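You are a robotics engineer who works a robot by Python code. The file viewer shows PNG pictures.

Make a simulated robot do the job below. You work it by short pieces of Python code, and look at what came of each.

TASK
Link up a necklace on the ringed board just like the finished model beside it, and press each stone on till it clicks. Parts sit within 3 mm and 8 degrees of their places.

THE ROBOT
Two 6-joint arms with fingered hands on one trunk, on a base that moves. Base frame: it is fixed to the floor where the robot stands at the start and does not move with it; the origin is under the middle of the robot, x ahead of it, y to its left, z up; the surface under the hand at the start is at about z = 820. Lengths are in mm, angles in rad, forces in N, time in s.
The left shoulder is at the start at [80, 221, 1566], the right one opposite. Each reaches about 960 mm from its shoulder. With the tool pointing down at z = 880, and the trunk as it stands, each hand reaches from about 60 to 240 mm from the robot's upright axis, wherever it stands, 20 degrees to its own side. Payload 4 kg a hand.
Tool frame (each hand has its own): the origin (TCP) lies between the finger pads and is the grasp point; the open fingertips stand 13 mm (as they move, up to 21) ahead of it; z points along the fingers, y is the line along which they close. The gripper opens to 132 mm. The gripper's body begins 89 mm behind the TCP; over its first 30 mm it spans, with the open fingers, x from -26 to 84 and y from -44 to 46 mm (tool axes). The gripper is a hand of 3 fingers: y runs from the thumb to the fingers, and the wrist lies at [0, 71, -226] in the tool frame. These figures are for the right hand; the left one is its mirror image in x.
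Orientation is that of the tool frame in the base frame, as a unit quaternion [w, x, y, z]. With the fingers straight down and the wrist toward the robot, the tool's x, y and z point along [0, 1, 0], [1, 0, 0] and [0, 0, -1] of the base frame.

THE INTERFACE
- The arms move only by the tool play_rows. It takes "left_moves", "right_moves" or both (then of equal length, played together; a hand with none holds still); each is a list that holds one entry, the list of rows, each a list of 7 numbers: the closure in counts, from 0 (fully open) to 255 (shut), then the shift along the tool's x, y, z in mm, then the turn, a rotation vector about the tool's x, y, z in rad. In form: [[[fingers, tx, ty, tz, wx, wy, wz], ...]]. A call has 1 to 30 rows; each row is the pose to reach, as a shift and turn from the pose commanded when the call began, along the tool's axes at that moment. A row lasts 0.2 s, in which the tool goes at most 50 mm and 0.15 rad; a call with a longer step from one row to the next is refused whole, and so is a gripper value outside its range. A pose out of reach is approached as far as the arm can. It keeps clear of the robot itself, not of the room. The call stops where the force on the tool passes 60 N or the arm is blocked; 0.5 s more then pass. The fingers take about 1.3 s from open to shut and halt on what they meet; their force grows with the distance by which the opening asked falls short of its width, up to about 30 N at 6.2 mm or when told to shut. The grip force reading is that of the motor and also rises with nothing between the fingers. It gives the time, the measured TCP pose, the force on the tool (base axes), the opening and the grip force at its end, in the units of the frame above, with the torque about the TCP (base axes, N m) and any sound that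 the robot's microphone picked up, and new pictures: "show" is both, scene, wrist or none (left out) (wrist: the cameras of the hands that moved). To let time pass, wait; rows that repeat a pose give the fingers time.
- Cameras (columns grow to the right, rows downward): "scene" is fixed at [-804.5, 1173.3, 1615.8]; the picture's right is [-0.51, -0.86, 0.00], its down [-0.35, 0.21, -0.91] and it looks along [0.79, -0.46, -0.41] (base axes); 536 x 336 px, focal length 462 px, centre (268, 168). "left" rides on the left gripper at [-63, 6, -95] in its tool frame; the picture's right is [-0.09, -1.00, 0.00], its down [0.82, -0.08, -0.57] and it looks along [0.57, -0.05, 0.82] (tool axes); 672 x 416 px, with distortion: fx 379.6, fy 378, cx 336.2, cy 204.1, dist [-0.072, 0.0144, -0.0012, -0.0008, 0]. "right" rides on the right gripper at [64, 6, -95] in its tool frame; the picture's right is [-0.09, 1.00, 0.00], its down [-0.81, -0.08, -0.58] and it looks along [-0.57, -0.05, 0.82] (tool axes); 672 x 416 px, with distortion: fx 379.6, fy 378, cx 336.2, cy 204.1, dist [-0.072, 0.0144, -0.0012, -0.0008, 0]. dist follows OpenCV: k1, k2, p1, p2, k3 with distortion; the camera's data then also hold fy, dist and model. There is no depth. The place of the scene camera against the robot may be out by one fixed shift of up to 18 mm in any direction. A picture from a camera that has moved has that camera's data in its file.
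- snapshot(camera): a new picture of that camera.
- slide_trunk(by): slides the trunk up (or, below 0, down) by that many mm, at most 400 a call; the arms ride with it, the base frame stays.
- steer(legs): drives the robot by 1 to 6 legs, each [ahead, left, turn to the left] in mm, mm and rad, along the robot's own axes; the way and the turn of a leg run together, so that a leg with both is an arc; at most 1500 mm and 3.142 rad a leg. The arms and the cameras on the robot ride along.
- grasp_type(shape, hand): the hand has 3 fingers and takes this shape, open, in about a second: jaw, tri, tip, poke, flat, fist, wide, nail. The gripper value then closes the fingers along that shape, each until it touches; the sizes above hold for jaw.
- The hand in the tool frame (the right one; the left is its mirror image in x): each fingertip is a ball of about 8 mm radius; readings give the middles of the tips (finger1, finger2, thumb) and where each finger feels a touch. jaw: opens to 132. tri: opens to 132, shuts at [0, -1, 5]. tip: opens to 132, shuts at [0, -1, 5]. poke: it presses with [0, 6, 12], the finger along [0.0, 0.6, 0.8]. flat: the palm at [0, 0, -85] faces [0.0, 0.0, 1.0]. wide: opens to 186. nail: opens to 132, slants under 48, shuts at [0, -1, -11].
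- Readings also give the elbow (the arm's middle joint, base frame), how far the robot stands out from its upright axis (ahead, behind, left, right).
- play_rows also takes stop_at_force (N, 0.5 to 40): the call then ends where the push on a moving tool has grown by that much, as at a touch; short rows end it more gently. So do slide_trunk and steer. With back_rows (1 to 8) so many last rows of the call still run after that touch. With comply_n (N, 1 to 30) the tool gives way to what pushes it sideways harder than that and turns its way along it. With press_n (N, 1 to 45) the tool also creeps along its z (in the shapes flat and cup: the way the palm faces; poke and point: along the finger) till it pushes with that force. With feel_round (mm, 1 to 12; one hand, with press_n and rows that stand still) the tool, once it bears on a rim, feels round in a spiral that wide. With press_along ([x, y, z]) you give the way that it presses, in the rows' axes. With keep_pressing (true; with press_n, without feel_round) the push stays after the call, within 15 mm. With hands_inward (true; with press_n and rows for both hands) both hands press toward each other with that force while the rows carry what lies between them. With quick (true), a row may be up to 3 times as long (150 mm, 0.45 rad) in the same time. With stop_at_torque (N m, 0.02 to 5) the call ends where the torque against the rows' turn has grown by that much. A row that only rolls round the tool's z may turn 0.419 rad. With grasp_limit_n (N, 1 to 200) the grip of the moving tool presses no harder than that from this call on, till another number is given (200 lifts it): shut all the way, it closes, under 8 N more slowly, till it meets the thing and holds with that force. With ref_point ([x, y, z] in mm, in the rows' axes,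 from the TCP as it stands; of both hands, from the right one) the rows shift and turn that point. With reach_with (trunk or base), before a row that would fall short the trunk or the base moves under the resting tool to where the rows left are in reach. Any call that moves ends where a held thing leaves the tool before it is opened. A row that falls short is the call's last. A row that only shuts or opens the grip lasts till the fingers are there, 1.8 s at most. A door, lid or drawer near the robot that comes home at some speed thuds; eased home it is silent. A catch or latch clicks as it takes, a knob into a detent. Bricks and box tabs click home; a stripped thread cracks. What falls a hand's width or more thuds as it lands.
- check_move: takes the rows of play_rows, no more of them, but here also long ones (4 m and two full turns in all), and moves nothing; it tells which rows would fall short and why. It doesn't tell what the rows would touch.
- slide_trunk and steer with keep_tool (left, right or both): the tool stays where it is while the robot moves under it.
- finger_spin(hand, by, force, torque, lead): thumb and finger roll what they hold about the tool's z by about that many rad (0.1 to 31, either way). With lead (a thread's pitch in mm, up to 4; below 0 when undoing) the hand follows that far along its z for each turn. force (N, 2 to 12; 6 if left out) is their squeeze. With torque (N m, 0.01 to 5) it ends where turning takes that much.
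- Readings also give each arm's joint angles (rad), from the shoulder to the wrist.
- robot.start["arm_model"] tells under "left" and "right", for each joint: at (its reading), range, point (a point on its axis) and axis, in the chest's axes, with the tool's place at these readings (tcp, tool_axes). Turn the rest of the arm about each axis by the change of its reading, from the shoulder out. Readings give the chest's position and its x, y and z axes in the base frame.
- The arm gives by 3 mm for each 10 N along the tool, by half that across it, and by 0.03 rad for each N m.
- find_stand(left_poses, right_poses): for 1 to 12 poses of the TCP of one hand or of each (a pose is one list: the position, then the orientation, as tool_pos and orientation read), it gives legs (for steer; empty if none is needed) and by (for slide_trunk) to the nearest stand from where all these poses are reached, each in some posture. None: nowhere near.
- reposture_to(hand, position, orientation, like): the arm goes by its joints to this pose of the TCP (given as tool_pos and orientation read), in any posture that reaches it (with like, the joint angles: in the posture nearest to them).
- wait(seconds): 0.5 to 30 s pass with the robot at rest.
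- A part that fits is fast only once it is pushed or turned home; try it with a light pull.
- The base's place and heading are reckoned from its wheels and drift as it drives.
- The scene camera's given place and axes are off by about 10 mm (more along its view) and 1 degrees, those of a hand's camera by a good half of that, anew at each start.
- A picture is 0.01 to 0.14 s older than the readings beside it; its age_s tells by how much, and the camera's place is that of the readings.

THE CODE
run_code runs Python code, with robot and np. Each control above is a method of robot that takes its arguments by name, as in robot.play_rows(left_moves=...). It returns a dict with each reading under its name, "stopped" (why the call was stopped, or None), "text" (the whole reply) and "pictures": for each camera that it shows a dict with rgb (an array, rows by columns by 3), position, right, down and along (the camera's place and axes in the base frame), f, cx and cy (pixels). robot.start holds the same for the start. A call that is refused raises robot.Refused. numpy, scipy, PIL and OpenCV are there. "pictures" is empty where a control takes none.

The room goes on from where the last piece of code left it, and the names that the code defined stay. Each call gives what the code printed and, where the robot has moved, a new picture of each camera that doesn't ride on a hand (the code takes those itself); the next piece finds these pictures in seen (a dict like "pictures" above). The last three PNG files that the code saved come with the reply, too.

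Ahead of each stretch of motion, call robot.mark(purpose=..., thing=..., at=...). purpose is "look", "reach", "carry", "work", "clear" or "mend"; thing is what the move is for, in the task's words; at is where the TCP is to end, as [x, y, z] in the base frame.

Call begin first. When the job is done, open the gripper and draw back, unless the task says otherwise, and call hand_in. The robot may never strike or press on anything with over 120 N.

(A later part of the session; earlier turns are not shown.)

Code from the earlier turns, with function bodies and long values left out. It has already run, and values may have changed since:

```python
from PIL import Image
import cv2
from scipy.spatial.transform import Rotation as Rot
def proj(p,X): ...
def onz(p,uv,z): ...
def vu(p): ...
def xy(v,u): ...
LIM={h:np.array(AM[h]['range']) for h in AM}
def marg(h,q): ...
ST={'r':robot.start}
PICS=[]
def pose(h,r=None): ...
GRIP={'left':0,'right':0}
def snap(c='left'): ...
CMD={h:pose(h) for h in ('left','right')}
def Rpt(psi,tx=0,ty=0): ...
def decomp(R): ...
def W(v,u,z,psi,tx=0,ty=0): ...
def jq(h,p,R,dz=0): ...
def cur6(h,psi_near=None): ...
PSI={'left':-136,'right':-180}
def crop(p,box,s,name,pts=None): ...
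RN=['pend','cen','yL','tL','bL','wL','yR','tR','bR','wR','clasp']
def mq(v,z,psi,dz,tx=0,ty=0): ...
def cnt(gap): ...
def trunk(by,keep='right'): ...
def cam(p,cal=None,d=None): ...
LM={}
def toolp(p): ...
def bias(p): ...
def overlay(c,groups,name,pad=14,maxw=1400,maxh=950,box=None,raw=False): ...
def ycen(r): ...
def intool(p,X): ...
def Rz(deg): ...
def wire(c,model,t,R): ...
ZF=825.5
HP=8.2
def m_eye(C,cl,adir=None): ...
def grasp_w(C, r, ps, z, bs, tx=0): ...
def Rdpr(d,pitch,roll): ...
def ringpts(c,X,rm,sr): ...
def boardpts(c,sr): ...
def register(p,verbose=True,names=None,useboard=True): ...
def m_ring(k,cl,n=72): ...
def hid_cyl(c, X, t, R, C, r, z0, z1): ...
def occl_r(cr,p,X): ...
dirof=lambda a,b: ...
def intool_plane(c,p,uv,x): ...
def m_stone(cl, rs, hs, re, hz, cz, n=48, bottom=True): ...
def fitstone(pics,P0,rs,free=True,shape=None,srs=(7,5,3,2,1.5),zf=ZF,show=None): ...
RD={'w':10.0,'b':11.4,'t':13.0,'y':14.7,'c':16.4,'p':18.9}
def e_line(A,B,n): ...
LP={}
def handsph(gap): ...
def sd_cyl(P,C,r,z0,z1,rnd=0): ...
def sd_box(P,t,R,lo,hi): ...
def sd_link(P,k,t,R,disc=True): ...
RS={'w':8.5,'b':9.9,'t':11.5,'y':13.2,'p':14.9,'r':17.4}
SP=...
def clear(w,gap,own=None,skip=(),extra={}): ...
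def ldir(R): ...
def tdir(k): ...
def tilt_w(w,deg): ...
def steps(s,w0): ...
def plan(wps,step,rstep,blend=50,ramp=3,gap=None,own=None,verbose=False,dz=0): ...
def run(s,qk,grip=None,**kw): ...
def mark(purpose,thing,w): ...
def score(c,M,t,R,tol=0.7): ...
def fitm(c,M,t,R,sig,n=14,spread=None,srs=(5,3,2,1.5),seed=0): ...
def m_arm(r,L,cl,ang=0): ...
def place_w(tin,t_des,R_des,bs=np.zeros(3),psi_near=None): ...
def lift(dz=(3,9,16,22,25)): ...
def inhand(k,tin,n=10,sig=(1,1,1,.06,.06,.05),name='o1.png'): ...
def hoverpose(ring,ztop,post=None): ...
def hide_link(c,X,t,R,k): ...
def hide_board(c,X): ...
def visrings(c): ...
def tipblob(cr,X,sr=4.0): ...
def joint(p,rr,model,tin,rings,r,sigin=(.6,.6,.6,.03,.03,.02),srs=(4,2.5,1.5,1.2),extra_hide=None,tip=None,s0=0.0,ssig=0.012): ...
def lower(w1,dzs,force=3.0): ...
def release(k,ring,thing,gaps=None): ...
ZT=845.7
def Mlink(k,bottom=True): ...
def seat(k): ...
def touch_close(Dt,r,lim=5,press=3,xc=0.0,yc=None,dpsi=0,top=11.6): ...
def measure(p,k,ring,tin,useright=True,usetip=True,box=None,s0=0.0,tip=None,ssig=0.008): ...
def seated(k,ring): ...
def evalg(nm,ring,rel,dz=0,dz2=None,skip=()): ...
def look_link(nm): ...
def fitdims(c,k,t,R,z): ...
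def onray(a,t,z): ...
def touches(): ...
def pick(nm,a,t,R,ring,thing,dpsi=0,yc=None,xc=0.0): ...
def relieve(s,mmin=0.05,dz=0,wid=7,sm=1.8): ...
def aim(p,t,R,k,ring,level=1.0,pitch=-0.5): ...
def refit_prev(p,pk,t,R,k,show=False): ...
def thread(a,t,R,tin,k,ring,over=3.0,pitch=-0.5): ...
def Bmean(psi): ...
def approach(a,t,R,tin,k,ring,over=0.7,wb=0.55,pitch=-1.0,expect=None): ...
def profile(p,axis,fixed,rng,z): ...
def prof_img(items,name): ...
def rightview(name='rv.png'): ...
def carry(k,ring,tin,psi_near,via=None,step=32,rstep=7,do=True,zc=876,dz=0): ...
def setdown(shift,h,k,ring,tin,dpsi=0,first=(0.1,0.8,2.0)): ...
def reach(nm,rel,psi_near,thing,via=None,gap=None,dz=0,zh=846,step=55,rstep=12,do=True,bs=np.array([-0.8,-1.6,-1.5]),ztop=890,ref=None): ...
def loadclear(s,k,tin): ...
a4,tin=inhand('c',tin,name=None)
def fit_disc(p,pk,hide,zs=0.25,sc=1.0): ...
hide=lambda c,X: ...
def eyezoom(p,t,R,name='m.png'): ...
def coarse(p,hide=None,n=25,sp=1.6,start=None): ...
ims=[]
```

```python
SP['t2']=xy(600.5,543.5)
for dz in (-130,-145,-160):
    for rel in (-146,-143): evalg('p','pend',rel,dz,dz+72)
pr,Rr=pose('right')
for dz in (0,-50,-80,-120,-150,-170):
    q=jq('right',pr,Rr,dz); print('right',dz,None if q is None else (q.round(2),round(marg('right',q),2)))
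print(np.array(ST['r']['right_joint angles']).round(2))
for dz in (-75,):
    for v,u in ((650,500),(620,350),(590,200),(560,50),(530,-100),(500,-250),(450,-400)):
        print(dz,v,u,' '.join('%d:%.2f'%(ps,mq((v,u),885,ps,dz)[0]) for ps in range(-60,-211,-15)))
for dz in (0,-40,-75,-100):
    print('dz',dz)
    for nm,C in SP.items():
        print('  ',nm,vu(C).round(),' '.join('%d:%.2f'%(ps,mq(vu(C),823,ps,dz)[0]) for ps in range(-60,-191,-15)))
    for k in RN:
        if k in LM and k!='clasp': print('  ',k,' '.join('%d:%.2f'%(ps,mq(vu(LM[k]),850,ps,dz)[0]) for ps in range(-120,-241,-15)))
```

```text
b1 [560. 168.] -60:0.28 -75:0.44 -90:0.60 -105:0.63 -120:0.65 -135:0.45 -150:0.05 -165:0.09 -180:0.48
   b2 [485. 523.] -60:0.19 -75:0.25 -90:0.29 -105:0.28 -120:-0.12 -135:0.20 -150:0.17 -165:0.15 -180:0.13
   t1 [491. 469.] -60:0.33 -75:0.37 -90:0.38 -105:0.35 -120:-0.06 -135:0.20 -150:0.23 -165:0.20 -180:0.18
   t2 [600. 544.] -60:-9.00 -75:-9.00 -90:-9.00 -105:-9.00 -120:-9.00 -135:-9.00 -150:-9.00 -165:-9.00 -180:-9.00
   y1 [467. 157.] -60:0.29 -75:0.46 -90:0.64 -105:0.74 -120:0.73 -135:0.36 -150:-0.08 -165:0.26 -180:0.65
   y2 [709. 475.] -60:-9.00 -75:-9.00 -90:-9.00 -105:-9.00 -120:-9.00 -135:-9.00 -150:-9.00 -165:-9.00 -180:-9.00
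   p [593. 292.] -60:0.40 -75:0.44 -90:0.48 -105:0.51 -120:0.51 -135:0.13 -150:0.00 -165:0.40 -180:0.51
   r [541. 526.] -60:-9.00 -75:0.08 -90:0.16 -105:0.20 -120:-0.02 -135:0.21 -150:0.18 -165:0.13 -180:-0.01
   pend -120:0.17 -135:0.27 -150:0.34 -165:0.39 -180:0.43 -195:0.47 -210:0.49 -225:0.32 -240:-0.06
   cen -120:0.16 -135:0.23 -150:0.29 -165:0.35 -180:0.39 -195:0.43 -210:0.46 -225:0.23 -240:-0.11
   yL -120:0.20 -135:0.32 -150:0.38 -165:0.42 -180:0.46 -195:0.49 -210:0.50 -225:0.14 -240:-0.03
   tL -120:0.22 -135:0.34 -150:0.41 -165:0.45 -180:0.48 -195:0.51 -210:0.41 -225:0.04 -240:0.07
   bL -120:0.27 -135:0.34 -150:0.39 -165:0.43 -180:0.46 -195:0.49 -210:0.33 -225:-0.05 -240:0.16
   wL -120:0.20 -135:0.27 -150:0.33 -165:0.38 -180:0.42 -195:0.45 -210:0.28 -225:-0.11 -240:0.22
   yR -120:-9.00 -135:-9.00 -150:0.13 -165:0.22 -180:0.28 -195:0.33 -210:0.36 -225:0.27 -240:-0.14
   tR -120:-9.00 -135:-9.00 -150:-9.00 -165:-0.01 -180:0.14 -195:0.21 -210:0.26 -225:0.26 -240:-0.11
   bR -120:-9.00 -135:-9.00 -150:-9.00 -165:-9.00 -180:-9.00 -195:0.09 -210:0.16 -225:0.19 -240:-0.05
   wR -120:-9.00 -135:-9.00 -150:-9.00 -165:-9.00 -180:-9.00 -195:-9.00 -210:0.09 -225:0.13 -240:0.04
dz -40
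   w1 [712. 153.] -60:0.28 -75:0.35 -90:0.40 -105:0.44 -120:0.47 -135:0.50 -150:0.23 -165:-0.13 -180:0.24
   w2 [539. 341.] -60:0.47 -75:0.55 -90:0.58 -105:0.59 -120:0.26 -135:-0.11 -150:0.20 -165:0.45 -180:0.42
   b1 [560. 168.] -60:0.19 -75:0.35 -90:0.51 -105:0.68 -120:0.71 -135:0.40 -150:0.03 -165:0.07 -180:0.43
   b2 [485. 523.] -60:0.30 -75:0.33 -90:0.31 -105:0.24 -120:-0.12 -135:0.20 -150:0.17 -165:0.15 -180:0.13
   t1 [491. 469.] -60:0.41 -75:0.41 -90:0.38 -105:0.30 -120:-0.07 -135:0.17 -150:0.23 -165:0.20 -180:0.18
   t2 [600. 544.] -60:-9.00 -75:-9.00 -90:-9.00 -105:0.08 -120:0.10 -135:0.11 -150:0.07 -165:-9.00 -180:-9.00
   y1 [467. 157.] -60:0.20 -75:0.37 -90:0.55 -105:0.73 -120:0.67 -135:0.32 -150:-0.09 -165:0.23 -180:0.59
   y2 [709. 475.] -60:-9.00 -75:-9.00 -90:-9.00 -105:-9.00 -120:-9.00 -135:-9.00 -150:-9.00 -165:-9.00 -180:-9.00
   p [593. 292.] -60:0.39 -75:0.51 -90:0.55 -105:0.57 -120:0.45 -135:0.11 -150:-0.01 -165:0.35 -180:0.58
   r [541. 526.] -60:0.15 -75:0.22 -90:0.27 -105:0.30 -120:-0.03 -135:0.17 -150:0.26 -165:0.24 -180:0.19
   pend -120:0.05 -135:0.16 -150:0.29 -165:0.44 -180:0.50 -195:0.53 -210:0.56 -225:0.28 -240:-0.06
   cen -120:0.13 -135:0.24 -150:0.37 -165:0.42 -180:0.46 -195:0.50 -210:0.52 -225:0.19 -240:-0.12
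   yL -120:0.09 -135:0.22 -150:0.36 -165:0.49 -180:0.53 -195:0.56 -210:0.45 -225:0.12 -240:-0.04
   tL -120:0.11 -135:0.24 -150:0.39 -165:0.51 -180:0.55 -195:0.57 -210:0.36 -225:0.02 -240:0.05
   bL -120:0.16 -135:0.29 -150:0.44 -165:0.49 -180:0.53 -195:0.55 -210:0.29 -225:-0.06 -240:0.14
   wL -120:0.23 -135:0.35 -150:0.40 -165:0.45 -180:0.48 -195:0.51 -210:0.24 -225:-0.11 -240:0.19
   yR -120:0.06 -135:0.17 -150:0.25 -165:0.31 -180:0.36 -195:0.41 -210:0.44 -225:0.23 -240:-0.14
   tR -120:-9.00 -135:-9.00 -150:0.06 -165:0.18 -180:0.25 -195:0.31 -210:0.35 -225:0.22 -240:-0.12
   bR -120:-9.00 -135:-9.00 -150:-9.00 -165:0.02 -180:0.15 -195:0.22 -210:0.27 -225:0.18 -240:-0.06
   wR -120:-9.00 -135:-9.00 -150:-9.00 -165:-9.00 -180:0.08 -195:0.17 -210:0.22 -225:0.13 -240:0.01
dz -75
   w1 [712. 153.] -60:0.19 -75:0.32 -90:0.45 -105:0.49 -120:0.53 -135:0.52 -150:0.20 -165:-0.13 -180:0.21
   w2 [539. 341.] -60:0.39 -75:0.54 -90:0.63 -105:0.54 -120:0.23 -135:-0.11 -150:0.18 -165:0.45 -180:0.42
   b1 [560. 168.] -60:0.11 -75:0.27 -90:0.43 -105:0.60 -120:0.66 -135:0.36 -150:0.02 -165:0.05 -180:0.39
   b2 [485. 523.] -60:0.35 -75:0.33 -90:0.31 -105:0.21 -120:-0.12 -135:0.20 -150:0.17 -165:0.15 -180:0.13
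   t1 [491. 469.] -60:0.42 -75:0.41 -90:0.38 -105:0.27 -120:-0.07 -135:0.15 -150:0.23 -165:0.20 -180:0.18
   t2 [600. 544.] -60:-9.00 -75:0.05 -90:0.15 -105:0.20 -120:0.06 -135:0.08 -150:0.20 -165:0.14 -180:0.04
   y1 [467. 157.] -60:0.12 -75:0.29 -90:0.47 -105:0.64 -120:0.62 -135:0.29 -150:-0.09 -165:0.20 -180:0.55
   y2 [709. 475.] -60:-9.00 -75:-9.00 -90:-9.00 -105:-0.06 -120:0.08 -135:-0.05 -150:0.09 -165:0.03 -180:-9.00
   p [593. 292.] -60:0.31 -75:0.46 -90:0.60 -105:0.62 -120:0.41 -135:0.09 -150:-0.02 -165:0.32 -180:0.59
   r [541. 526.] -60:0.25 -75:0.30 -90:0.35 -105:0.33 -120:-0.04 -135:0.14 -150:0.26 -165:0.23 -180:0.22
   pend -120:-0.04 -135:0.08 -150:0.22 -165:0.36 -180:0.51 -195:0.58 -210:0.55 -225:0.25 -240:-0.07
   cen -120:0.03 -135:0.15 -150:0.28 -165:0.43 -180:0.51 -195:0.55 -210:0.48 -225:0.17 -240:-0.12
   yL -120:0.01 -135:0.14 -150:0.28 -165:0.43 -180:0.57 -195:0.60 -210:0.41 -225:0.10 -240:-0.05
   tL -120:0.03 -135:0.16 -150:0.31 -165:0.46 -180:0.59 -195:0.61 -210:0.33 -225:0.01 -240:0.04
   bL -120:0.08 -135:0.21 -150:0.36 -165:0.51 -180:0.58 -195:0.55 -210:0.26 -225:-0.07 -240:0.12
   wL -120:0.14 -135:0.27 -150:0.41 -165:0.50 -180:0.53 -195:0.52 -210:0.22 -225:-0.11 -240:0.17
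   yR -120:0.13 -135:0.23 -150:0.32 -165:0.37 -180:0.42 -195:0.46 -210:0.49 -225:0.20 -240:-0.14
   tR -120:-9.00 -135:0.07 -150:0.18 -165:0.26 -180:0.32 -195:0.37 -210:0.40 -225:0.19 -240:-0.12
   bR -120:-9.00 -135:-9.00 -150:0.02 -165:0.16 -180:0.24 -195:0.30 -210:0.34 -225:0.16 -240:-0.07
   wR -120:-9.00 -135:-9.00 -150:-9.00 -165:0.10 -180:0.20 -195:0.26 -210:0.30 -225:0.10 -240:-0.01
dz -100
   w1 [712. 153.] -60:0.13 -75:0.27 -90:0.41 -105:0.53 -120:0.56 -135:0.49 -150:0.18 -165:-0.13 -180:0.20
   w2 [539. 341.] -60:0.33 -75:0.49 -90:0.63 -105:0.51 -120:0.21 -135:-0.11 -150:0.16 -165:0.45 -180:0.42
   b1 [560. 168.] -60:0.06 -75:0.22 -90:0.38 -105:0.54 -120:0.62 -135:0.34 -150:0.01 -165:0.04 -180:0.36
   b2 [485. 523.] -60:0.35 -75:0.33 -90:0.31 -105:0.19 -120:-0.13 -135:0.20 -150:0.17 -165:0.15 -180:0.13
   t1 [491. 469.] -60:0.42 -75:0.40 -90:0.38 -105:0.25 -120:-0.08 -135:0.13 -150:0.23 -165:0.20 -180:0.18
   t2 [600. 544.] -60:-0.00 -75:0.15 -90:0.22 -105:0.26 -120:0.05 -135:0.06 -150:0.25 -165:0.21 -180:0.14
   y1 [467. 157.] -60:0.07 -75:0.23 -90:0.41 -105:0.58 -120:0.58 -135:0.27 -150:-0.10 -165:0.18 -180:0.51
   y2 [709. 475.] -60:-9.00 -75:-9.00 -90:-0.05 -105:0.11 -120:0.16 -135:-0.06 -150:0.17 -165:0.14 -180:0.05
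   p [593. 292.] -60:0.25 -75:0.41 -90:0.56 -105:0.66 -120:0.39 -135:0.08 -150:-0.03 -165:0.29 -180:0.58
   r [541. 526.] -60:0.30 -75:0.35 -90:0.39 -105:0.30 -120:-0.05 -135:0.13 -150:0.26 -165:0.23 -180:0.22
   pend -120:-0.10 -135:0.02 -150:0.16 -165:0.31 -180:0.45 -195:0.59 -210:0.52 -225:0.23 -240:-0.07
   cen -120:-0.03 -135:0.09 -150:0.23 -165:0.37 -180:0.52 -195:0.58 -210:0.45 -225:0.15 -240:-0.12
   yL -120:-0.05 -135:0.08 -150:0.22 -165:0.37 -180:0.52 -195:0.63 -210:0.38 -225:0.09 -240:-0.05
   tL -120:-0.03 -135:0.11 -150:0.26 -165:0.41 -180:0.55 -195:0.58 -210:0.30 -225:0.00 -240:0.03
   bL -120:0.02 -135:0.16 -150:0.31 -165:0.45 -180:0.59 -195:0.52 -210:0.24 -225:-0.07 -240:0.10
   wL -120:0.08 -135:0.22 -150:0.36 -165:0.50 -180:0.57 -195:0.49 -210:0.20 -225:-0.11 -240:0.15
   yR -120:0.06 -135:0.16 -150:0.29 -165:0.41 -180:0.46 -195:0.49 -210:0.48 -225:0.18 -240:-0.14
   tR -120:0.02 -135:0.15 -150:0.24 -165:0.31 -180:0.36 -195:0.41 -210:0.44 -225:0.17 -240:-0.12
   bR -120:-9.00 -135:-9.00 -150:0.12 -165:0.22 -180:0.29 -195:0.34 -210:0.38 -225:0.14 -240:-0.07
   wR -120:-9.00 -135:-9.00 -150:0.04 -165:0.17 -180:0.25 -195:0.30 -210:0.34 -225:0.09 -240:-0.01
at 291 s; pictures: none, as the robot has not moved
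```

```python
for dz in (-130,-145,-160):
    for rel in (-146,-143): evalg('p','pend',rel,dz,dz+60)
pr,Rr=pose('right')
for dz in (0,-50,-80,-120,-150,-170):
    q=jq('right',pr,Rr,dz); print('right',dz,None if q is None else (q.round(2),round(marg('right',q),2)))
print(np.array(ST['r']['right_joint angles']).round(2),LIM['right'].T)
for dz in (-75,-95):
    for v,u in ((650,500),(620,350),(590,200),(560,50),(530,-100),(500,-250),(450,-400)):
        print(dz,v,u,' '.join('%d:%.2f'%(ps,mq((v,u),885,ps,dz)[0]) for ps in range(-60,-181,-15)))
print(ST['r']['text'])
```

```text
p pend rel -146 | pick psi -65 J7 -1.70 m 0.08 [('y2', 4.9), ('p', 7.0)] closed [('p', 4.0)] | place psi -146 J7 -1.41 m 0.22  0.18 [('Bcen', 1.3)]
p pend rel -143 | pick psi -62 J7 -1.63 m 0.05 [('y2', 3.0), ('p', 8.4)] closed [('y2', 4.9)] | place psi -143 J7 -1.37 m 0.19  0.16 [('Bcen', 2.8)]
p pend rel -146 | pick psi -65 J7 -1.74 m 0.13 [('y2', 4.9), ('p', 7.0)] closed [('p', 4.0)] | place psi -146 J7 -1.44 m 0.18  0.15 [('Bcen', 1.3)]
p pend rel -143 | pick psi -62 J7 -1.69 m 0.11 [('y2', 3.0), ('p', 8.4)] closed [('y2', 4.9)] | place psi -143 J7 -1.39 m 0.16  0.12 [('Bcen', 2.8)]
p pend rel -146 | pick psi -65 J7 -1.78 m 0.17 [('y2', 4.9), ('p', 7.0)] closed [('p', 4.0)] | place psi -146 J7 -1.47 m 0.15  0.12 [('Bcen', 1.3)]
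p pend rel -143 | pick psi -62 J7 -1.73 m 0.15 [('y2', 3.0), ('p', 8.4)] closed [('y2', 4.9)] | place psi -143 J7 -1.42 m 0.12  0.09 [('Bcen', 2.8)]
right 0 (array([ 0.16,  0.65,  0.  ,  1.08,  0.64, -1.34,  2.48]), np.float64(0.36))
right -50 (array([ 0.16,  0.67,  0.  ,  1.19,  0.62, -1.45,  2.56]), np.float64(0.42))
right -80 (array([ 0.16,  0.69,  0.  ,  1.24,  0.62, -1.51,  2.6 ]), np.float64(0.4))
right -120 (array([ 0.16,  0.72,  0.  ,  1.3 ,  0.62, -1.58,  2.65]), np.float64(0.35))
right -150 (array([ 0.16,  0.75,  0.  ,  1.33,  0.62, -1.64,  2.69]), np.float64(0.31))
right -170 (array([ 0.16,  0.78,  0.  ,  1.35,  0.62, -1.67,  2.72]), np.float64(0.29))
[ 0.16  0.64  0.    1.1   0.63 -1.35  2.48] [[-1.8675  -1.15192  0.       0.03491 -2.86234 -2.00713 -3.00197]
 [ 1.8675   2.16421  0.       2.56563  2.86234  2.00713  3.00197]]
-75 650 500 -60:0.12 -75:0.21 -90:0.28 -105:0.32 -120:0.16 -135:-0.09 -150:0.26 -165:0.31 -180:0.26
-75 620 350 -60:0.28 -75:0.42 -90:0.56 -105:0.57 -120:0.29 -135:-0.01 -150:0.04 -165:0.34 -180:0.53
-75 590 200 -60:0.03 -75:0.19 -90:0.34 -105:0.49 -120:0.52 -135:0.25 -150:-0.05 -165:0.07 -180:0.36
-75 560 50 -60:-0.21 -75:-0.06 -90:0.09 -105:0.26 -120:0.41 -135:0.56 -150:0.35 -165:0.05 -180:-0.01
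-75 530 -100 -60:-0.43 -75:-0.31 -90:-0.17 -105:-0.01 -120:0.15 -135:0.31 -150:0.47 -165:0.53 -180:0.25
-75 500 -250 -60:-0.53 -75:-0.45 -90:-0.34 -105:-0.20 -120:-0.06 -135:0.10 -150:0.25 -165:0.41 -180:0.55
-75 450 -400 -60:-0.45 -75:-0.43 -90:-0.36 -105:-0.26 -120:-0.14 -135:-0.01 -150:0.14 -165:0.29 -180:0.44
-95 650 500 -60:0.17 -75:0.25 -90:0.31 -105:0.35 -120:0.15 -135:-0.09 -150:0.24 -165:0.34 -180:0.29
-95 620 350 -60:0.24 -75:0.38 -90:0.52 -105:0.55 -120:0.28 -135:-0.01 -150:0.03 -165:0.32 -180:0.53
-95 590 200 -60:-0.01 -75:0.15 -90:0.30 -105:0.44 -120:0.50 -135:0.23 -150:-0.05 -165:0.07 -180:0.34
-95 560 50 -60:-0.25 -75:-0.10 -90:0.05 -105:0.21 -120:0.36 -135:0.51 -150:0.33 -165:0.04 -180:-0.02
-95 530 -100 -60:-0.48 -75:-0.35 -90:-0.21 -105:-0.06 -120:0.10 -135:0.26 -150:0.42 -165:0.51 -180:0.23
-95 500 -250 -60:-0.58 -75:-0.50 -90:-0.38 -105:-0.24 -120:-0.10 -135:0.05 -150:0.21 -165:0.36 -180:0.50
-95 450 -400 -60:-0.51 -75:-0.48 -90:-0.41 -105:-0.31 -120:-0.18 -135:-0.05 -150:0.10 -165:0.25 -180:0.39
clock: 291.0
left_tool_pos: [659.8, -35.3, 835.8]
left_orientation: [0.002, 0.973, -0.228, -0.016]
left_force: [-0.7, 1.0, 0.8]
left_mean force: [-0.25, 0.24, 1.51]
left_moment: [0.0, 0.01, 0.0]
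left_finger_gap: 38.5
left_grasp_force: 0.0
left_shape: nail
left_fingertips: [[-11.7, 28.4, -10.9], [11.8, 26.8, -11.1], [-0.1, -28.3, -11.3]]
left_touch: [[-7.2, 22.5, -2.8], -, -]
left_joint angles: [-0.592, 0.501, 0.0, 0.895, -0.695, -1.449, -1.482]
left_elbow: [336.0, 46.5, 1161.1]
right_tool_pos: [818.8, -220.9, 990.2]
right_orientation: [-0.054, 0.901, -0.413, -0.12]
right_force: [-0.2, 0.2, 0.3]
right_mean force: [0.07, 0.13, 0.24]
right_moment: [0.01, 0.01, 0.0]
right_finger_gap: 132.0
right_grasp_force: 0.0
right_shape: jaw
right_fingertips: [[11.6, 74.0, 5.8], [-12.0, 74.1, 4.9], [0.2, -75.0, 3.8]]
right_joint angles: [0.162, 0.635, 0.0, 1.101, 0.634, -1.351, 2.484]
right_elbow: [459.5, -305.7, 1193.6]
left joints allow a turn about the tool's z of: [1.222, -0.698]
trunk travel left (down, up): [-724.0, 116.0]
robot x, y, heading: [96.7, -88.9, 0.142]
stands out: [776.0, 290.0, 319.0, 380.0]
chest position: [99.5, -91.2, 1470.8]
chest axes: [[0.9903, 0.1389, -0.0032], [-0.1389, 0.9903, 0.0009], [0.0033, -0.0005, 1.0]]
at 291 s; pictures: none, as the robot has not moved
```

```python
for p in PICS[-14:]:
    if p.get('cam')=='left': b_=bias(p); print(p['id'],vu(b_[0]).round(1),b_[0][2].round(1),b_[1].round(2),'Bmean',vu(Bmean(decomp(p['cmd'][1])[0])).round(1))
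print(cur6('left',PSI['left']).round(1),PSI)
CMD['left']=(CMD['left'][0]+np.r_[xy(0,4.0),0],CMD['left'][1])
w0=cur6('left',PSI['left']); print(vu(w0))
t,R=LP['p']; ps=ldir(R)-144; wg=grasp_w(t,RD['p'],ps,846+145,Bmean(ps)); print(vu(wg),wg)
up=w0.copy(); up[2]=888; up[4:]=0
wps=[up,W(530,-200,892,-155),W(585,100,925,-118),W(630,380,972,-80),wg]
s,m,qk=plan(wps,step=48,rstep=8,blend=35,ramp=4,gap=2*RD['p']+7,verbose=True); print(qk)
print([clear(w,38.5,own='cen')[0] for w in s[:5]])
```

```text
158 [0.1 4.7] -2.7 [-0.52  0.45 -0.28] Bmean [-1.5 -0.7]
160 [0.4 4.4] -4.2 [-0.69  0.49 -0.15] Bmean [-1.5 -0.7]
163 [-0.1  3.7] -2.3 [-0.45  0.19 -0.2 ] Bmean [-1.5 -0.7]
165 [-0.3  4.5] -3.4 [-0.54  0.28 -0.22] Bmean [-1.5 -0.7]
168 [0.1 4. ] -1.7 [-0.58  0.21 -0.16] Bmean [-1.5 -0.7]
170 [0.2 3.7] -2.2 [-0.53  0.17 -0.2 ] Bmean [-1.5 -0.7]
[ 6.613e+02 -3.810e+01  8.374e+02 -1.566e+02 -8.000e-01 -1.400e+00] {'left': np.float64(-156.600030353606), 'right': -180}
[ 477.46868281 -455.17345946]
[650.77118392 510.51365152] [162.05799    811.08848475 991.7        -63.           0.
   0.        ]
[ 477. -455.] [ 840. -157.   -1.   -1.] [-0.59  0.5   0.    0.91 -0.69 -1.46 -1.49] 0.28
[ 477. -455.] [ 855. -157.   -1.   -1.] [-0.59  0.48  0.    0.99 -0.7  -1.5  -1.52] 0.32
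[ 480. -445.] [ 883. -157.   -0.   -0.] [-0.58  0.43  0.    1.15 -0.7  -1.57 -1.59] 0.4
[ 488. -403.] [ 889. -156.    0.    0.] [-0.53  0.32  0.    1.33 -0.7  -1.59 -1.66] 0.42
[ 498. -357.] [ 890. -156.    0.    0.] [-0.47  0.22  0.    1.47 -0.7  -1.59 -1.74] 0.42
[ 507. -311.] [ 890. -156.    0.    0.] [-0.39  0.13  0.    1.59 -0.69 -1.56 -1.81] 0.44
[ 517. -265.] [ 891. -155.    0.    0.] [-0.31  0.05  0.    1.69 -0.67 -1.53 -1.88] 0.48
[ 526. -219.] [ 892. -155.    0.    0.] [-0.21 -0.02  0.    1.77 -0.65 -1.48 -1.96] 0.52
[ 535. -174.] [ 895. -152.    0.    0.] [-0.1  -0.08  0.    1.84 -0.64 -1.46 -2.  ] 0.54
[ 543. -128.] [ 900. -146.    0.    0.] [ 0.01 -0.11  0.    1.89 -0.63 -1.47 -2.02] 0.54
[552. -82.] [ 905. -140.    0.    0.] [ 0.13 -0.13  0.    1.92 -0.62 -1.46 -2.05] 0.54
[560. -37.] [ 910. -135.    0.    0.] [ 0.26 -0.14  0.    1.94 -0.61 -1.46 -2.08] 0.55
[568.   9.] [ 915. -129.    0.    0.] [ 0.39 -0.13  0.    1.94 -0.6  -1.45 -2.12] 0.56
[577.  55.] [ 920. -124.    0.    0.] [ 0.52 -0.1   0.    1.93 -0.59 -1.45 -2.15] 0.56
[585. 100.] [ 926. -118.    0.    0.] [ 0.64 -0.06  0.    1.91 -0.58 -1.45 -2.18] 0.56
[592. 146.] [ 933. -112.    0.    0.] [ 0.75 -0.    0.    1.87 -0.58 -1.46 -2.19] 0.54
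[600. 192.] [ 940. -106.    0.    0.] [ 0.85  0.06  0.    1.81 -0.58 -1.48 -2.19] 0.53
[607. 237.] [948. -99.   0.   0.] [ 0.94  0.14  0.    1.74 -0.59 -1.49 -2.18] 0.51
[614. 283.] [956. -93.   0.   0.] [ 1.02  0.23  0.    1.65 -0.6  -1.5  -2.15] 0.5
[622. 328.] [963. -87.   0.   0.] [ 1.09  0.32  0.    1.54 -0.61 -1.51 -2.11] 0.5
[629. 374.] [971. -81.   0.   0.] [ 1.15  0.43  0.    1.4  -0.63 -1.51 -2.06] 0.5
[636. 419.] [978. -75.   0.   0.] [ 1.21  0.55  0.    1.23 -0.64 -1.5  -1.99] 0.44
[643. 462.] [984. -69.   0.   0.] [ 1.25  0.67  0.    1.03 -0.66 -1.47 -1.9 ] 0.34
[648. 493.] [989. -65.   0.   0.] [ 1.28  0.79  0.    0.84 -0.67 -1.43 -1.83] 0.25
[650. 508.] [991. -63.   0.   0.] [ 1.3   0.85  0.    0.72 -0.68 -1.41 -1.78] 0.19
[651. 511.] [992. -63.   0.   0.] [ 1.3   0.87  0.    0.7  -0.68 -1.4  -1.77] 0.17
  audit: n 26 min margin 0.17 at 25 max joint step 0.20
   rows 26 margin 0.17 max step 47 mm 0.108 rad
   least clearance ('Bcen', 7.3) at row 0
   over the model z>= 890.0
False
[('ByR', 10.9), ('Bcen', 19.4), ('Bcen', 35.7), ('BtL', 39.8), ('BtL', 49.1)]
at 291 s; pictures: none, as the robot has not moved
```

```python
mark('reach','pendant link',np.r_[wg[:2],823])
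gs=np.interp(np.arange(len(s)),[3,10],[GRIP['left'],cnt(2*RD['p']+7)])
run(s,qk,grip=gs,grasp_limit_n=20)
ahi=snap('left'); Image.fromarray(ahi['rgb']).save('o2.png')
rightview('o3.png')
c=cam(ahi); G=[wire(c,Mlink('p'),*LP['p'])]
for nm,C in SP.items():
    C=np.r_[C,ZF]
    if (C-c['position'])@c['along']>50 and (np.abs(proj(c,C)-[336,208])<[380,250]).all(): G.append(m_stone(c['position']-C,RS[nm[0]],8,RS[nm[0]],9,7)[0]+C)
overlay(c,G,'o2.png',box=(0,0,672,416))
```

```text
left t=297.4 pos [165.5 813.5 992.6] vu [655.  510.1] psi -63.3 zax [ 0.003  0.002 -1.   ] F [0.0, -0.2, 0.7] gap 43.7 gf 0.1 stopped None
wL tip res px [1.51 4.02] if seated [-0.  11.4] strength 52
wR tip res px [-0.6   0.16] if seated [0.5 0.4] strength 94
bR tip res px [ 0.49 -0.63] if seated [ 0.2 -1.1] strength 80
tR tip res px [-0.26  0.22] if seated [ 0.3 -0.3] strength 71
bL tip res px [-0.28  2.1 ] if seated [1.  6.1] strength 52
tL tip res px [ 0.35 -0.07] if seated [-0.6  0.2] strength 59
yR tip res px [-2.27  4.38] if seated [2.7 6.9] strength 91
yL tip res px [ 0.18 -0.03] if seated [0.1 0.3] strength 71
cen tip res px [ 0.35 -0.02] if seated [ 0.6 -0.6] strength 63
o2.png box (0, 0, 672, 416) scale 2
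at 297 s; pictures: scene, o3.png, o2.png
```

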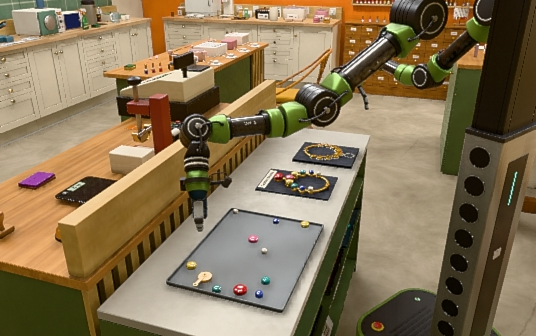

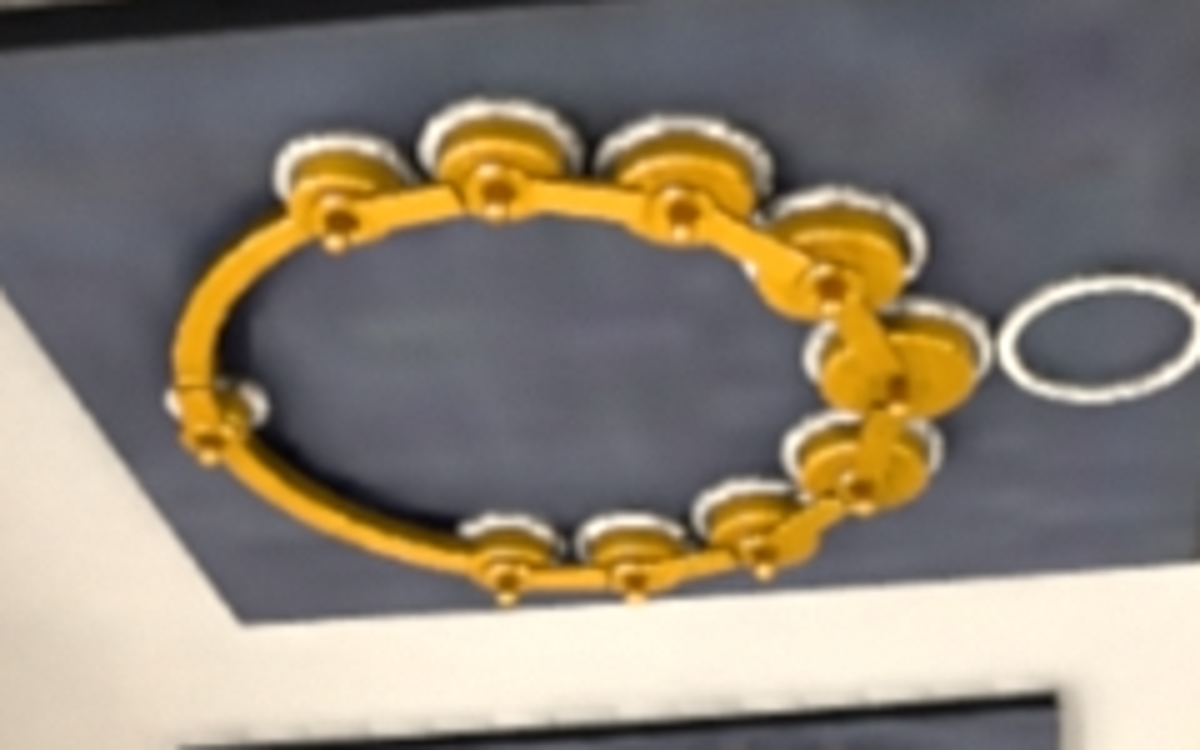

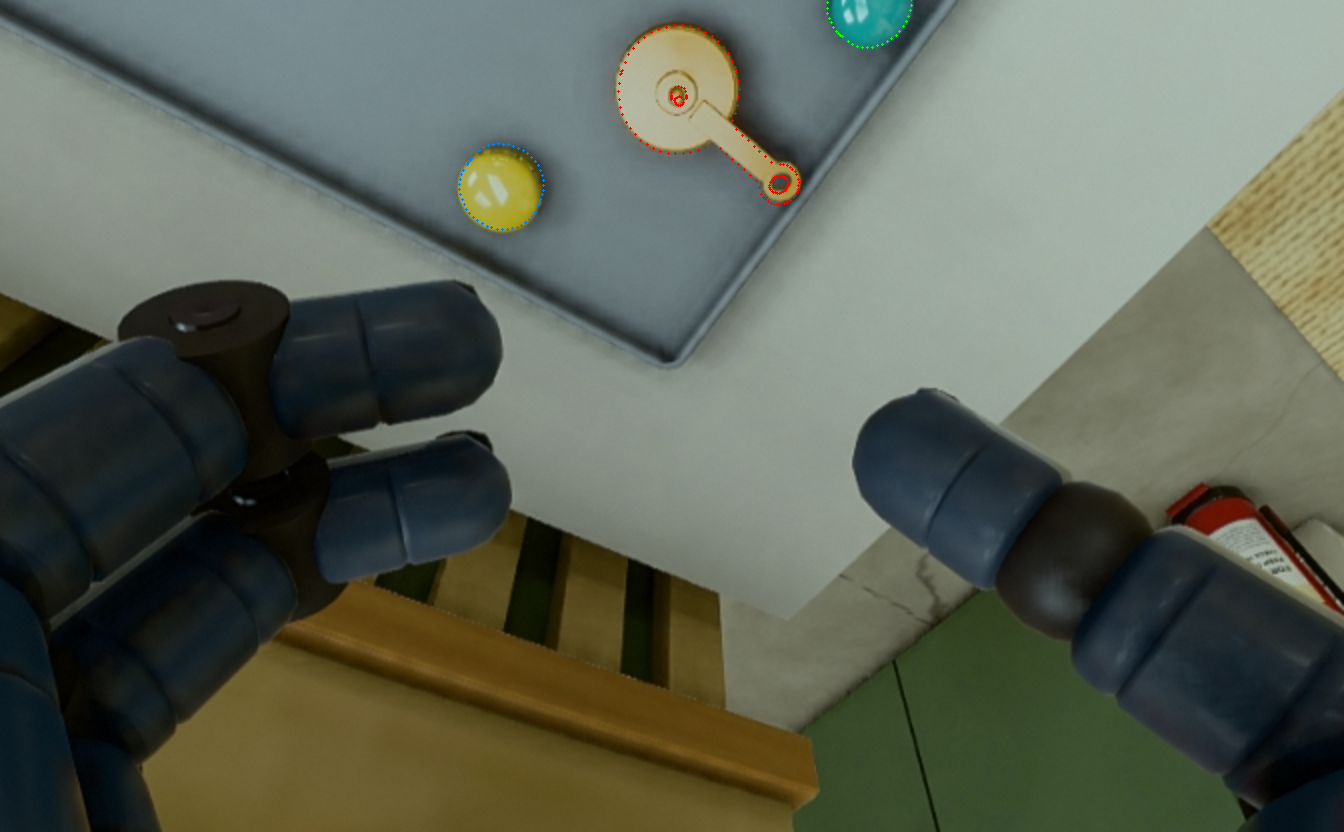

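```python
trunk(-145)
a,t,R,Dt=look_link('p'); print(vu(t),t[2],ldir(R))
```

```text
trunk [-579.0, 261.0] [96.8, -89.3, 1326.4] None
left t=300.1 pos [165.8 813.4 848.2] vu [655.1 509.8] psi -63.3 zax [ 0.003  0.002 -1.   ] F [0.0, 0.7, -0.4] gap 43.7 gf 0.0 stopped None
right t=300.1 pos [ 819.5 -220.4  990.2] vu [ 478.9 -700.5] psi -179.8 zax [-0.173  0.195 -0.966] F [-0.3, -0.6, 0.1] gap 132.0 gf 0.0 stopped None
   score 67 of 146   pose vu [651.25 508.8 ] z 834.75 dir 81.03 pitch(up+) 0.0 roll(left up+) 0.0
   in tool [-3.32 -0.81 13.41] rel -144.4 [3.5 1.7 1.5]
o1.png box (100, 10, 572, 400) scale 2
[651.25440144 508.79815205] 834.7547029281608 81.02874279242057
at 300 s; pictures: scene, o1.png
```

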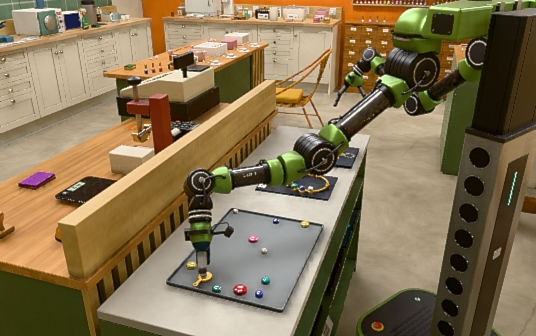

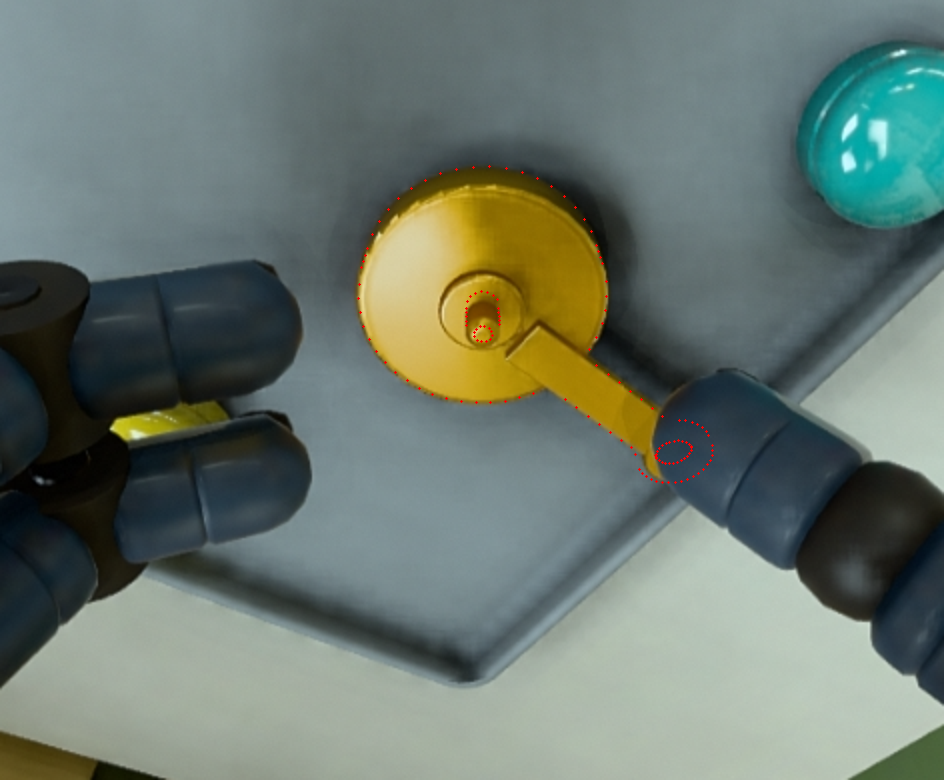

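```python
k='p'; Dt=intool(a,onray(a,t,0.5*(t[2]+834))); Rin=toolp(a)[1].T@R; print(Dt)
touch_close(Dt,RD[k],lim=9,dpsi=0.5); Rin=Rot.from_euler('z',0.5,degrees=True).as_matrix()@Rin
tin=(np.array([0,ycen(RD[k])-1.5,-11.0]),Rin); print(touches())
a2,tin=inhand(k,tin,n=20,sig=(1.5,1.5,1,.08,.08,.08))
```

```text
[-3.10672853 -0.83019033 13.78741844]
left t=302.4 pos [163.5 813.7 823.3] vu [653.6 511.6] psi -62.9 zax [ 0.001  0.003 -1.   ] F [-0.7, -0.2, 1.0] gap 44.4 gf 0.1 stopped stopped in row 7 (left hand): the force on the tool changed by as much as was asked; the commanded pose now lies on the row's line, as far along as the tool got
   >> left_touch: [-, -, [-1.5, -30.7, -2.4]]
left t=304.5 pos [162.7 811.  823.2] vu [651.2 510. ] psi -62.9 zax [ 0.002  0.001 -1.   ] F [-0.9, -0.4, 2.4] gap 31.1 gf 9.0 stopped None
   >> left_touch: [[-7.9, 16.6, -8.4], [9.2, 17.1, -8.7], [-0.3, -18.8, -8.4]]
[[-11.9, 22.9, -11.2], [12.1, 22.9, -10.8], [0.8, -24.4, -12.8]]
3
   score 62 of 150   pose vu [649.75 510.53] z 835.55 dir 83.06 pitch(up+) 0.8 roll(left up+) 0.9
   in tool [ -1.02  -0.06 -12.12] turn vs before [ 1.1 -0.2 -2. ]
o1.png box (233, 108, 506, 343) scale 2
at 305 s; pictures: scene, o1.png
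```

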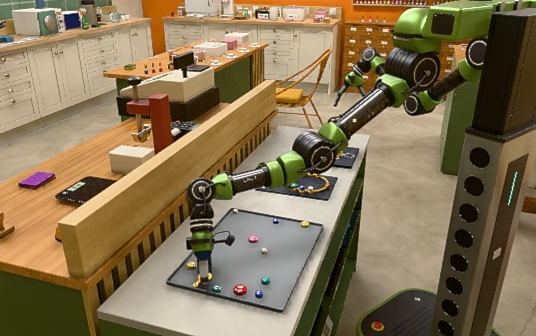

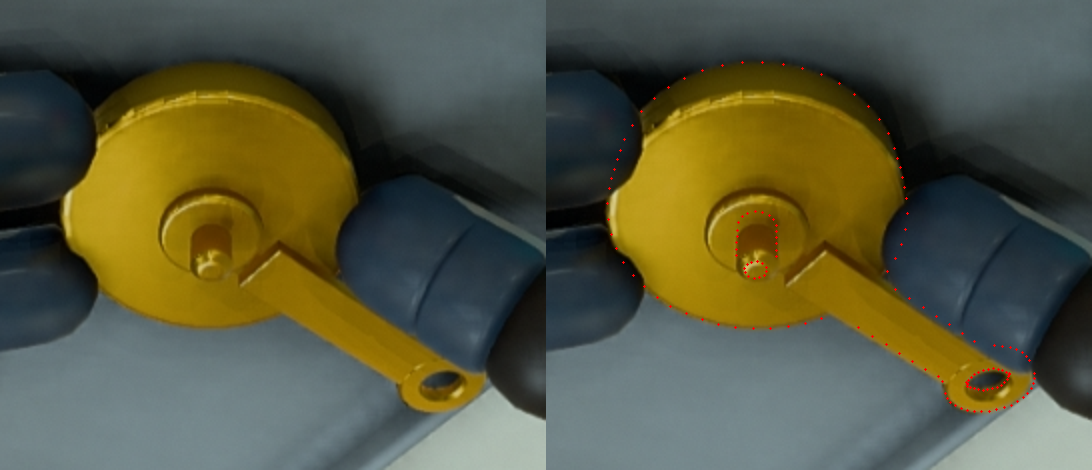

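```python
mark('carry','pendant link',np.r_[LM['pend'][:2],837]); trunk(60); LP.pop('p')
a3,tin=inhand(k,tin,n=20,sig=(1.5,1.5,1,.06,.06,.06)); print(touches(),ST['r']['left_mean force'] if 'left_mean force' in ST['r'] else None)
b_=bias(a3); print(vu(b_[0]),b_[0][2],b_[1])
```

```text
trunk [-639.0, 201.0] [97.6, -88.1, 1387.1] None
left t=306.3 pos [163.3 810.9 881. ] vu [651.6 509.6] psi -62.8 zax [ 0.003  0.002 -1.   ] F [-1.1, 0.2, 0.6] gap 30.8 gf 8.9 stopped None
   >> left_touch: [[-7.1, 17.0, -8.8], [9.6, 16.7, -8.9], [1.3, -17.5, -9.0]]
right t=306.3 pos [ 818.8 -220.7  989.4] vu [ 478.2 -700.3] psi -179.8 zax [-0.173  0.195 -0.966] F [0.3, -0.5, -0.2] gap 132.0 gf 0.0 stopped None
   >> left_touch: [[-7.1, 17.0, -8.8], [9.6, 16.7, -8.9], [1.3, -17.5, -9.0]]
   score 66 of 148   pose vu [650.4 510.2] z 893.10 dir 82.84 pitch(up+) 0.2 roll(left up+) -0.0
   in tool [ -0.93  -0.16 -11.82] turn vs before [-1.   0.4  0.2]
o1.png box (233, 108, 505, 341) scale 2
3 None
[3.95427063 0.12732818] 0.9837528929693917 [-0.29802168 -0.06551108  0.06677345]
at 306 s; pictures: scene, o1.png
```

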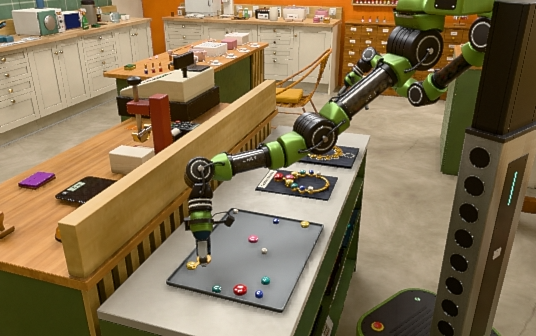

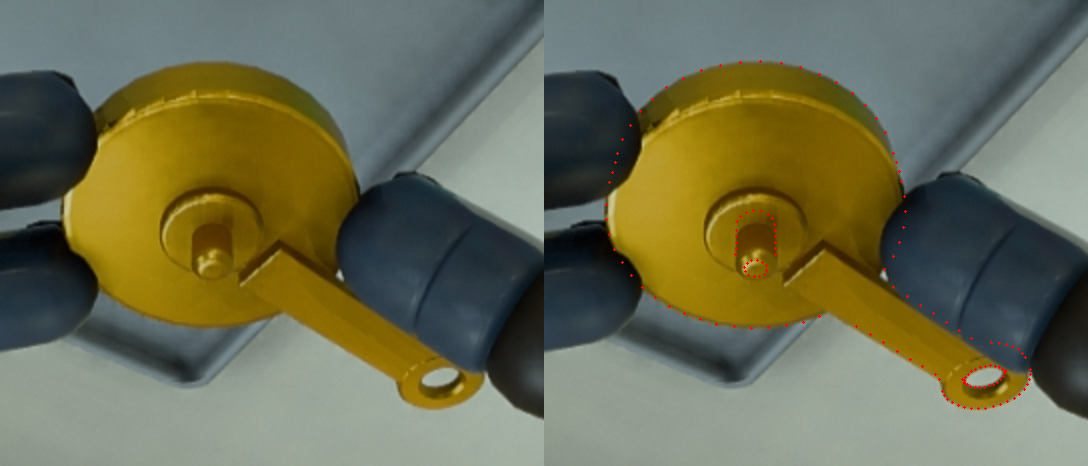

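```python
w=cur6('left',PSI['left']); w[:2]+=xy(3.6,0.6); w[3]-=0.25; CMD['left']=(w[:3],Rpt(*w[3:])); PSI['left']=w[3]
ring='pend'; hp=hoverpose(ring,ZT+HP+5.5); wh=place_w(tin,*hp,psi_near=-145); wh[:3]-=Bmean(wh[3]); print(vu(wh),wh)
w0=cur6('left',PSI['left']); B=wh.copy(); B[2]=870; B[:2]+=xy(0,8); B[3]-=1
wps=[W(600,330,880,-90),W(530,60,879,-130),W(470,-180,878,-155),W(440,-370,876,-152),B,wh]
s,m,qk=plan(wps,step=41,rstep=7,blend=40,ramp=4,gap=2*RD[k]-7,verbose=True); print(qk); print(loadclear(s,k,tin))
```

```text
[ 434.89136951 -455.03875924] [ 6.26314518e+02 -6.26170881e+01  8.48280118e+02 -1.45999142e+02
 -2.14441921e-01 -8.85326083e-02]
[650. 509.] [880. -63.   0.   0.] [ 1.29  0.87  0.    0.62 -0.69 -1.34 -1.71] 0.13
[647. 496.] [880. -65.   0.   0.] [ 1.28  0.79  0.    0.76 -0.68 -1.38 -1.77] 0.21
[639. 470.] [880. -69.   0.   0.] [ 1.26  0.68  0.    0.97 -0.66 -1.42 -1.87] 0.31
[629. 434.] [880. -74.   0.   0.] [ 1.23  0.55  0.    1.19 -0.64 -1.46 -1.98] 0.42
[618. 395.] [880. -80.   0.   0.] [ 1.19  0.43  0.    1.38 -0.62 -1.48 -2.07] 0.51
[607. 356.] [880. -86.   0.   0.] [ 1.15  0.33  0.    1.54 -0.6  -1.49 -2.14] 0.52
[597. 318.] [880. -92.   0.   0.] [ 1.1   0.24  0.    1.67 -0.58 -1.49 -2.21] 0.51
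[587. 279.] [880. -98.   0.   0.] [ 1.04  0.15  0.    1.78 -0.56 -1.5  -2.26] 0.51
[577. 240.] [ 880. -103.    0.    0.] [ 0.98  0.07  0.    1.88 -0.55 -1.49 -2.29] 0.51
[567. 201.] [ 880. -109.    0.    0.] [ 0.9  -0.01  0.    1.97 -0.53 -1.49 -2.32] 0.52
[557. 162.] [ 879. -115.    0.    0.] [ 0.82 -0.08  0.    2.04 -0.53 -1.49 -2.34] 0.52
[546. 124.] [ 879. -121.    0.    0.] [ 0.72 -0.14  0.    2.1  -0.53 -1.48 -2.34] 0.52
[536.  85.] [ 879. -126.    0.    0.] [ 0.61 -0.19  0.    2.15 -0.53 -1.48 -2.33] 0.52
[526.  46.] [ 879. -131.    0.    0.] [ 0.49 -0.23  0.    2.18 -0.54 -1.49 -2.3 ] 0.51
[517.   7.] [ 879. -136.    0.    0.] [ 0.36 -0.25  0.    2.2  -0.57 -1.52 -2.25] 0.49
[507. -32.] [ 879. -140.    0.    0.] [ 0.22 -0.26  0.    2.21 -0.6  -1.55 -2.2 ] 0.45
[497. -71.] [ 878. -144.    0.    0.] [ 0.08 -0.26  0.    2.2  -0.62 -1.59 -2.15] 0.42
[ 488. -110.] [ 878. -148.    0.    0.] [-0.05 -0.23  0.    2.18 -0.64 -1.62 -2.11] 0.38
[ 478. -149.] [ 878. -152.    0.    0.] [-0.17 -0.2   0.    2.15 -0.66 -1.65 -2.07] 0.35
[ 469. -188.] [ 878. -154.    0.    0.] [-0.27 -0.15  0.    2.11 -0.68 -1.69 -2.03] 0.31
[ 462. -228.] [ 877. -154.    0.    0.] [-0.37 -0.08  0.    2.04 -0.7  -1.75 -1.96] 0.26
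[ 456. -267.] [ 877. -154.    0.    0.] [-0.44 -0.    0.    1.95 -0.72 -1.8  -1.89] 0.21
[ 450. -307.] [ 877. -153.    0.    0.] [-0.51  0.08  0.    1.86 -0.73 -1.83 -1.83] 0.17
[ 444. -347.] [ 876. -152.   -0.   -0.] [-0.57  0.17  0.    1.75 -0.74 -1.86 -1.76] 0.15
[ 439. -386.] [ 875. -151.   -0.   -0.] [-0.61  0.26  0.    1.61 -0.74 -1.88 -1.68] 0.13
[ 436. -424.] [ 871. -148.   -0.   -0.] [-0.64  0.36  0.    1.46 -0.73 -1.88 -1.59] 0.12
[ 435. -449.] [ 862. -147.   -0.   -0.] [-0.66  0.43  0.    1.33 -0.71 -1.87 -1.51] 0.14
[ 435. -454.] [ 851. -146.   -0.   -0.] [-0.66  0.44  0.    1.27 -0.71 -1.85 -1.47] 0.16
[ 435. -455.] [ 848. -146.   -0.   -0.] [-0.66  0.45  0.    1.26 -0.7  -1.84 -1.47] 0.17
  audit: n 29 min margin 0.12 at 25 max joint step 0.22
   rows 29 margin 0.12 max step 40 mm 0.102 rad
   least clearance ('Bcen', 10.3) at row 28
   over the model z>= 877.0
False
[41. 41. 41. 41. 41. 41. 41. 40. 40. 40. 40. 40. 40. 44. 44. 20. 18. 17.
 17. 17. 17. 16. 16. 25. 24. 21. 12.  8.  6.]
at 306 s; pictures: none, as the robot has not moved
```

```python
run(s,qk); print(touches())
a4,tin=inhand(k,tin,name=None); t,R,tin=measure(a4,k,ring,tin)
```

```text
left t=309.0 pos [302.3 521.1 878.7] vu [568.6 199.1] psi -108.8 zax [-0.003  0.007 -1.   ] F [-0.2, 0.9, 0.2] gap 13.2 gf 0.1 stopped stopped in row 12 (left hand): the held thing left the tool; the commanded pose is now the measured one
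0
   score 4 of 148   pose vu [566.89 199.89] z 890.12 dir 36.85 pitch(up+) 0.8 roll(left up+) 0.7
   in tool [ -1.59  -0.42 -11.56] turn vs before [ 0.3 -0.1  0. ]
Traceback (most recent call last):
  File "code193", line 2, in <module>
    a4,tin=inhand(k,tin,name=None); t,R,tin=measure(a4,k,ring,tin)
                                            ~~~~~~~^^^^^^^^^^^^^^^
  File "code111", line 21, in measure
    ks=coarse(p,hide,n=12); rr=None
  File "code175", line 3, in coarse
    t0,R0=toolobs(p); base=t0+np.r_[xy(0.2,1.6),-0.4] if start is None else start; p['tool']=(base,R0); p['d']=np.zeros(6); c=cam(p); ks=visrings(c); XW,TW=cat([m_ring(k,c['position']) for k in ks])
                                                                                                                                                            ~~~^^^^^^^^^^^^^^^^^^^^^^^^^^^^^^^^^^^^^^^
  File "code58", line 25, in cat
    def cat(E): return np.vstack([e[0] for e in E]),np.vstack([e[1] for e in E])
                       ~~~~~~~~~^^^^^^^^^^^^^^^^^^^
ValueError: need at least one array to concatenate
at 309 s; pictures: scene
```

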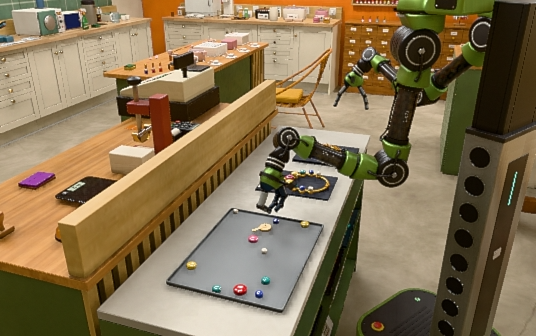

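```python
print(ST['r']['text'])
a=snap('left'); crop(a,(0,0,672,416),2,'o1.png'); sc=snap('scene'); crop(sc,(160,190,340,320),7,'o2.png')
```

```text
clock: 309.0
left_tool_pos: [302.3, 521.1, 878.7]
left_orientation: [-0.004, 0.982, 0.189, -0.001]
left_force: [-0.2, 0.9, 0.2]
left_moment: [-0.02, 0.0, -0.01]
left_finger_gap: 13.2
left_grasp_force: 0.1
left_shape: nail
left_fingertips: [[-12.0, 14.3, -9.1], [12.0, 15.6, -10.1], [0.1, -16.3, -11.7]]
left_joint angles: [0.899, -0.017, 0.0, 1.976, -0.541, -1.489, -2.314]
left_elbow: [160.8, 165.1, 1009.5]
right_tool_pos: [818.5, -221.0, 989.8]
right_orientation: [-0.053, 0.901, -0.413, -0.12]
right_force: [0.0, -0.3, 0.0]
right_moment: [-0.01, -0.03, 0.0]
right_finger_gap: 132.0
right_grasp_force: 0.0
right_shape: jaw
right_fingertips: [[11.6, 74.0, 5.8], [-12.0, 74.1, 4.9], [0.2, -75.0, 3.8]]
right_joint angles: [0.162, 0.679, 0.0, 1.269, 0.618, -1.524, 2.608]
right_elbow: [469.4, -309.2, 1118.2]
left joints allow a turn about the tool's z of: [0.524, -0.873]
trunk travel left (down, up): [-639.0, 201.0]
robot x, y, heading: [96.7, -89.0, 0.142]
stands out: [776.0, 290.0, 650.0, 375.0]
chest position: [97.9, -88.4, 1387.1]
chest axes: [[0.9903, 0.1389, -0.0028], [-0.1389, 0.9903, -0.0015], [0.0025, 0.0019, 1.0]]
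stopped in row 12 (left hand): the held thing left the tool; the commanded pose is now the measured one
at 309 s; pictures: o1.png, o2.png
```

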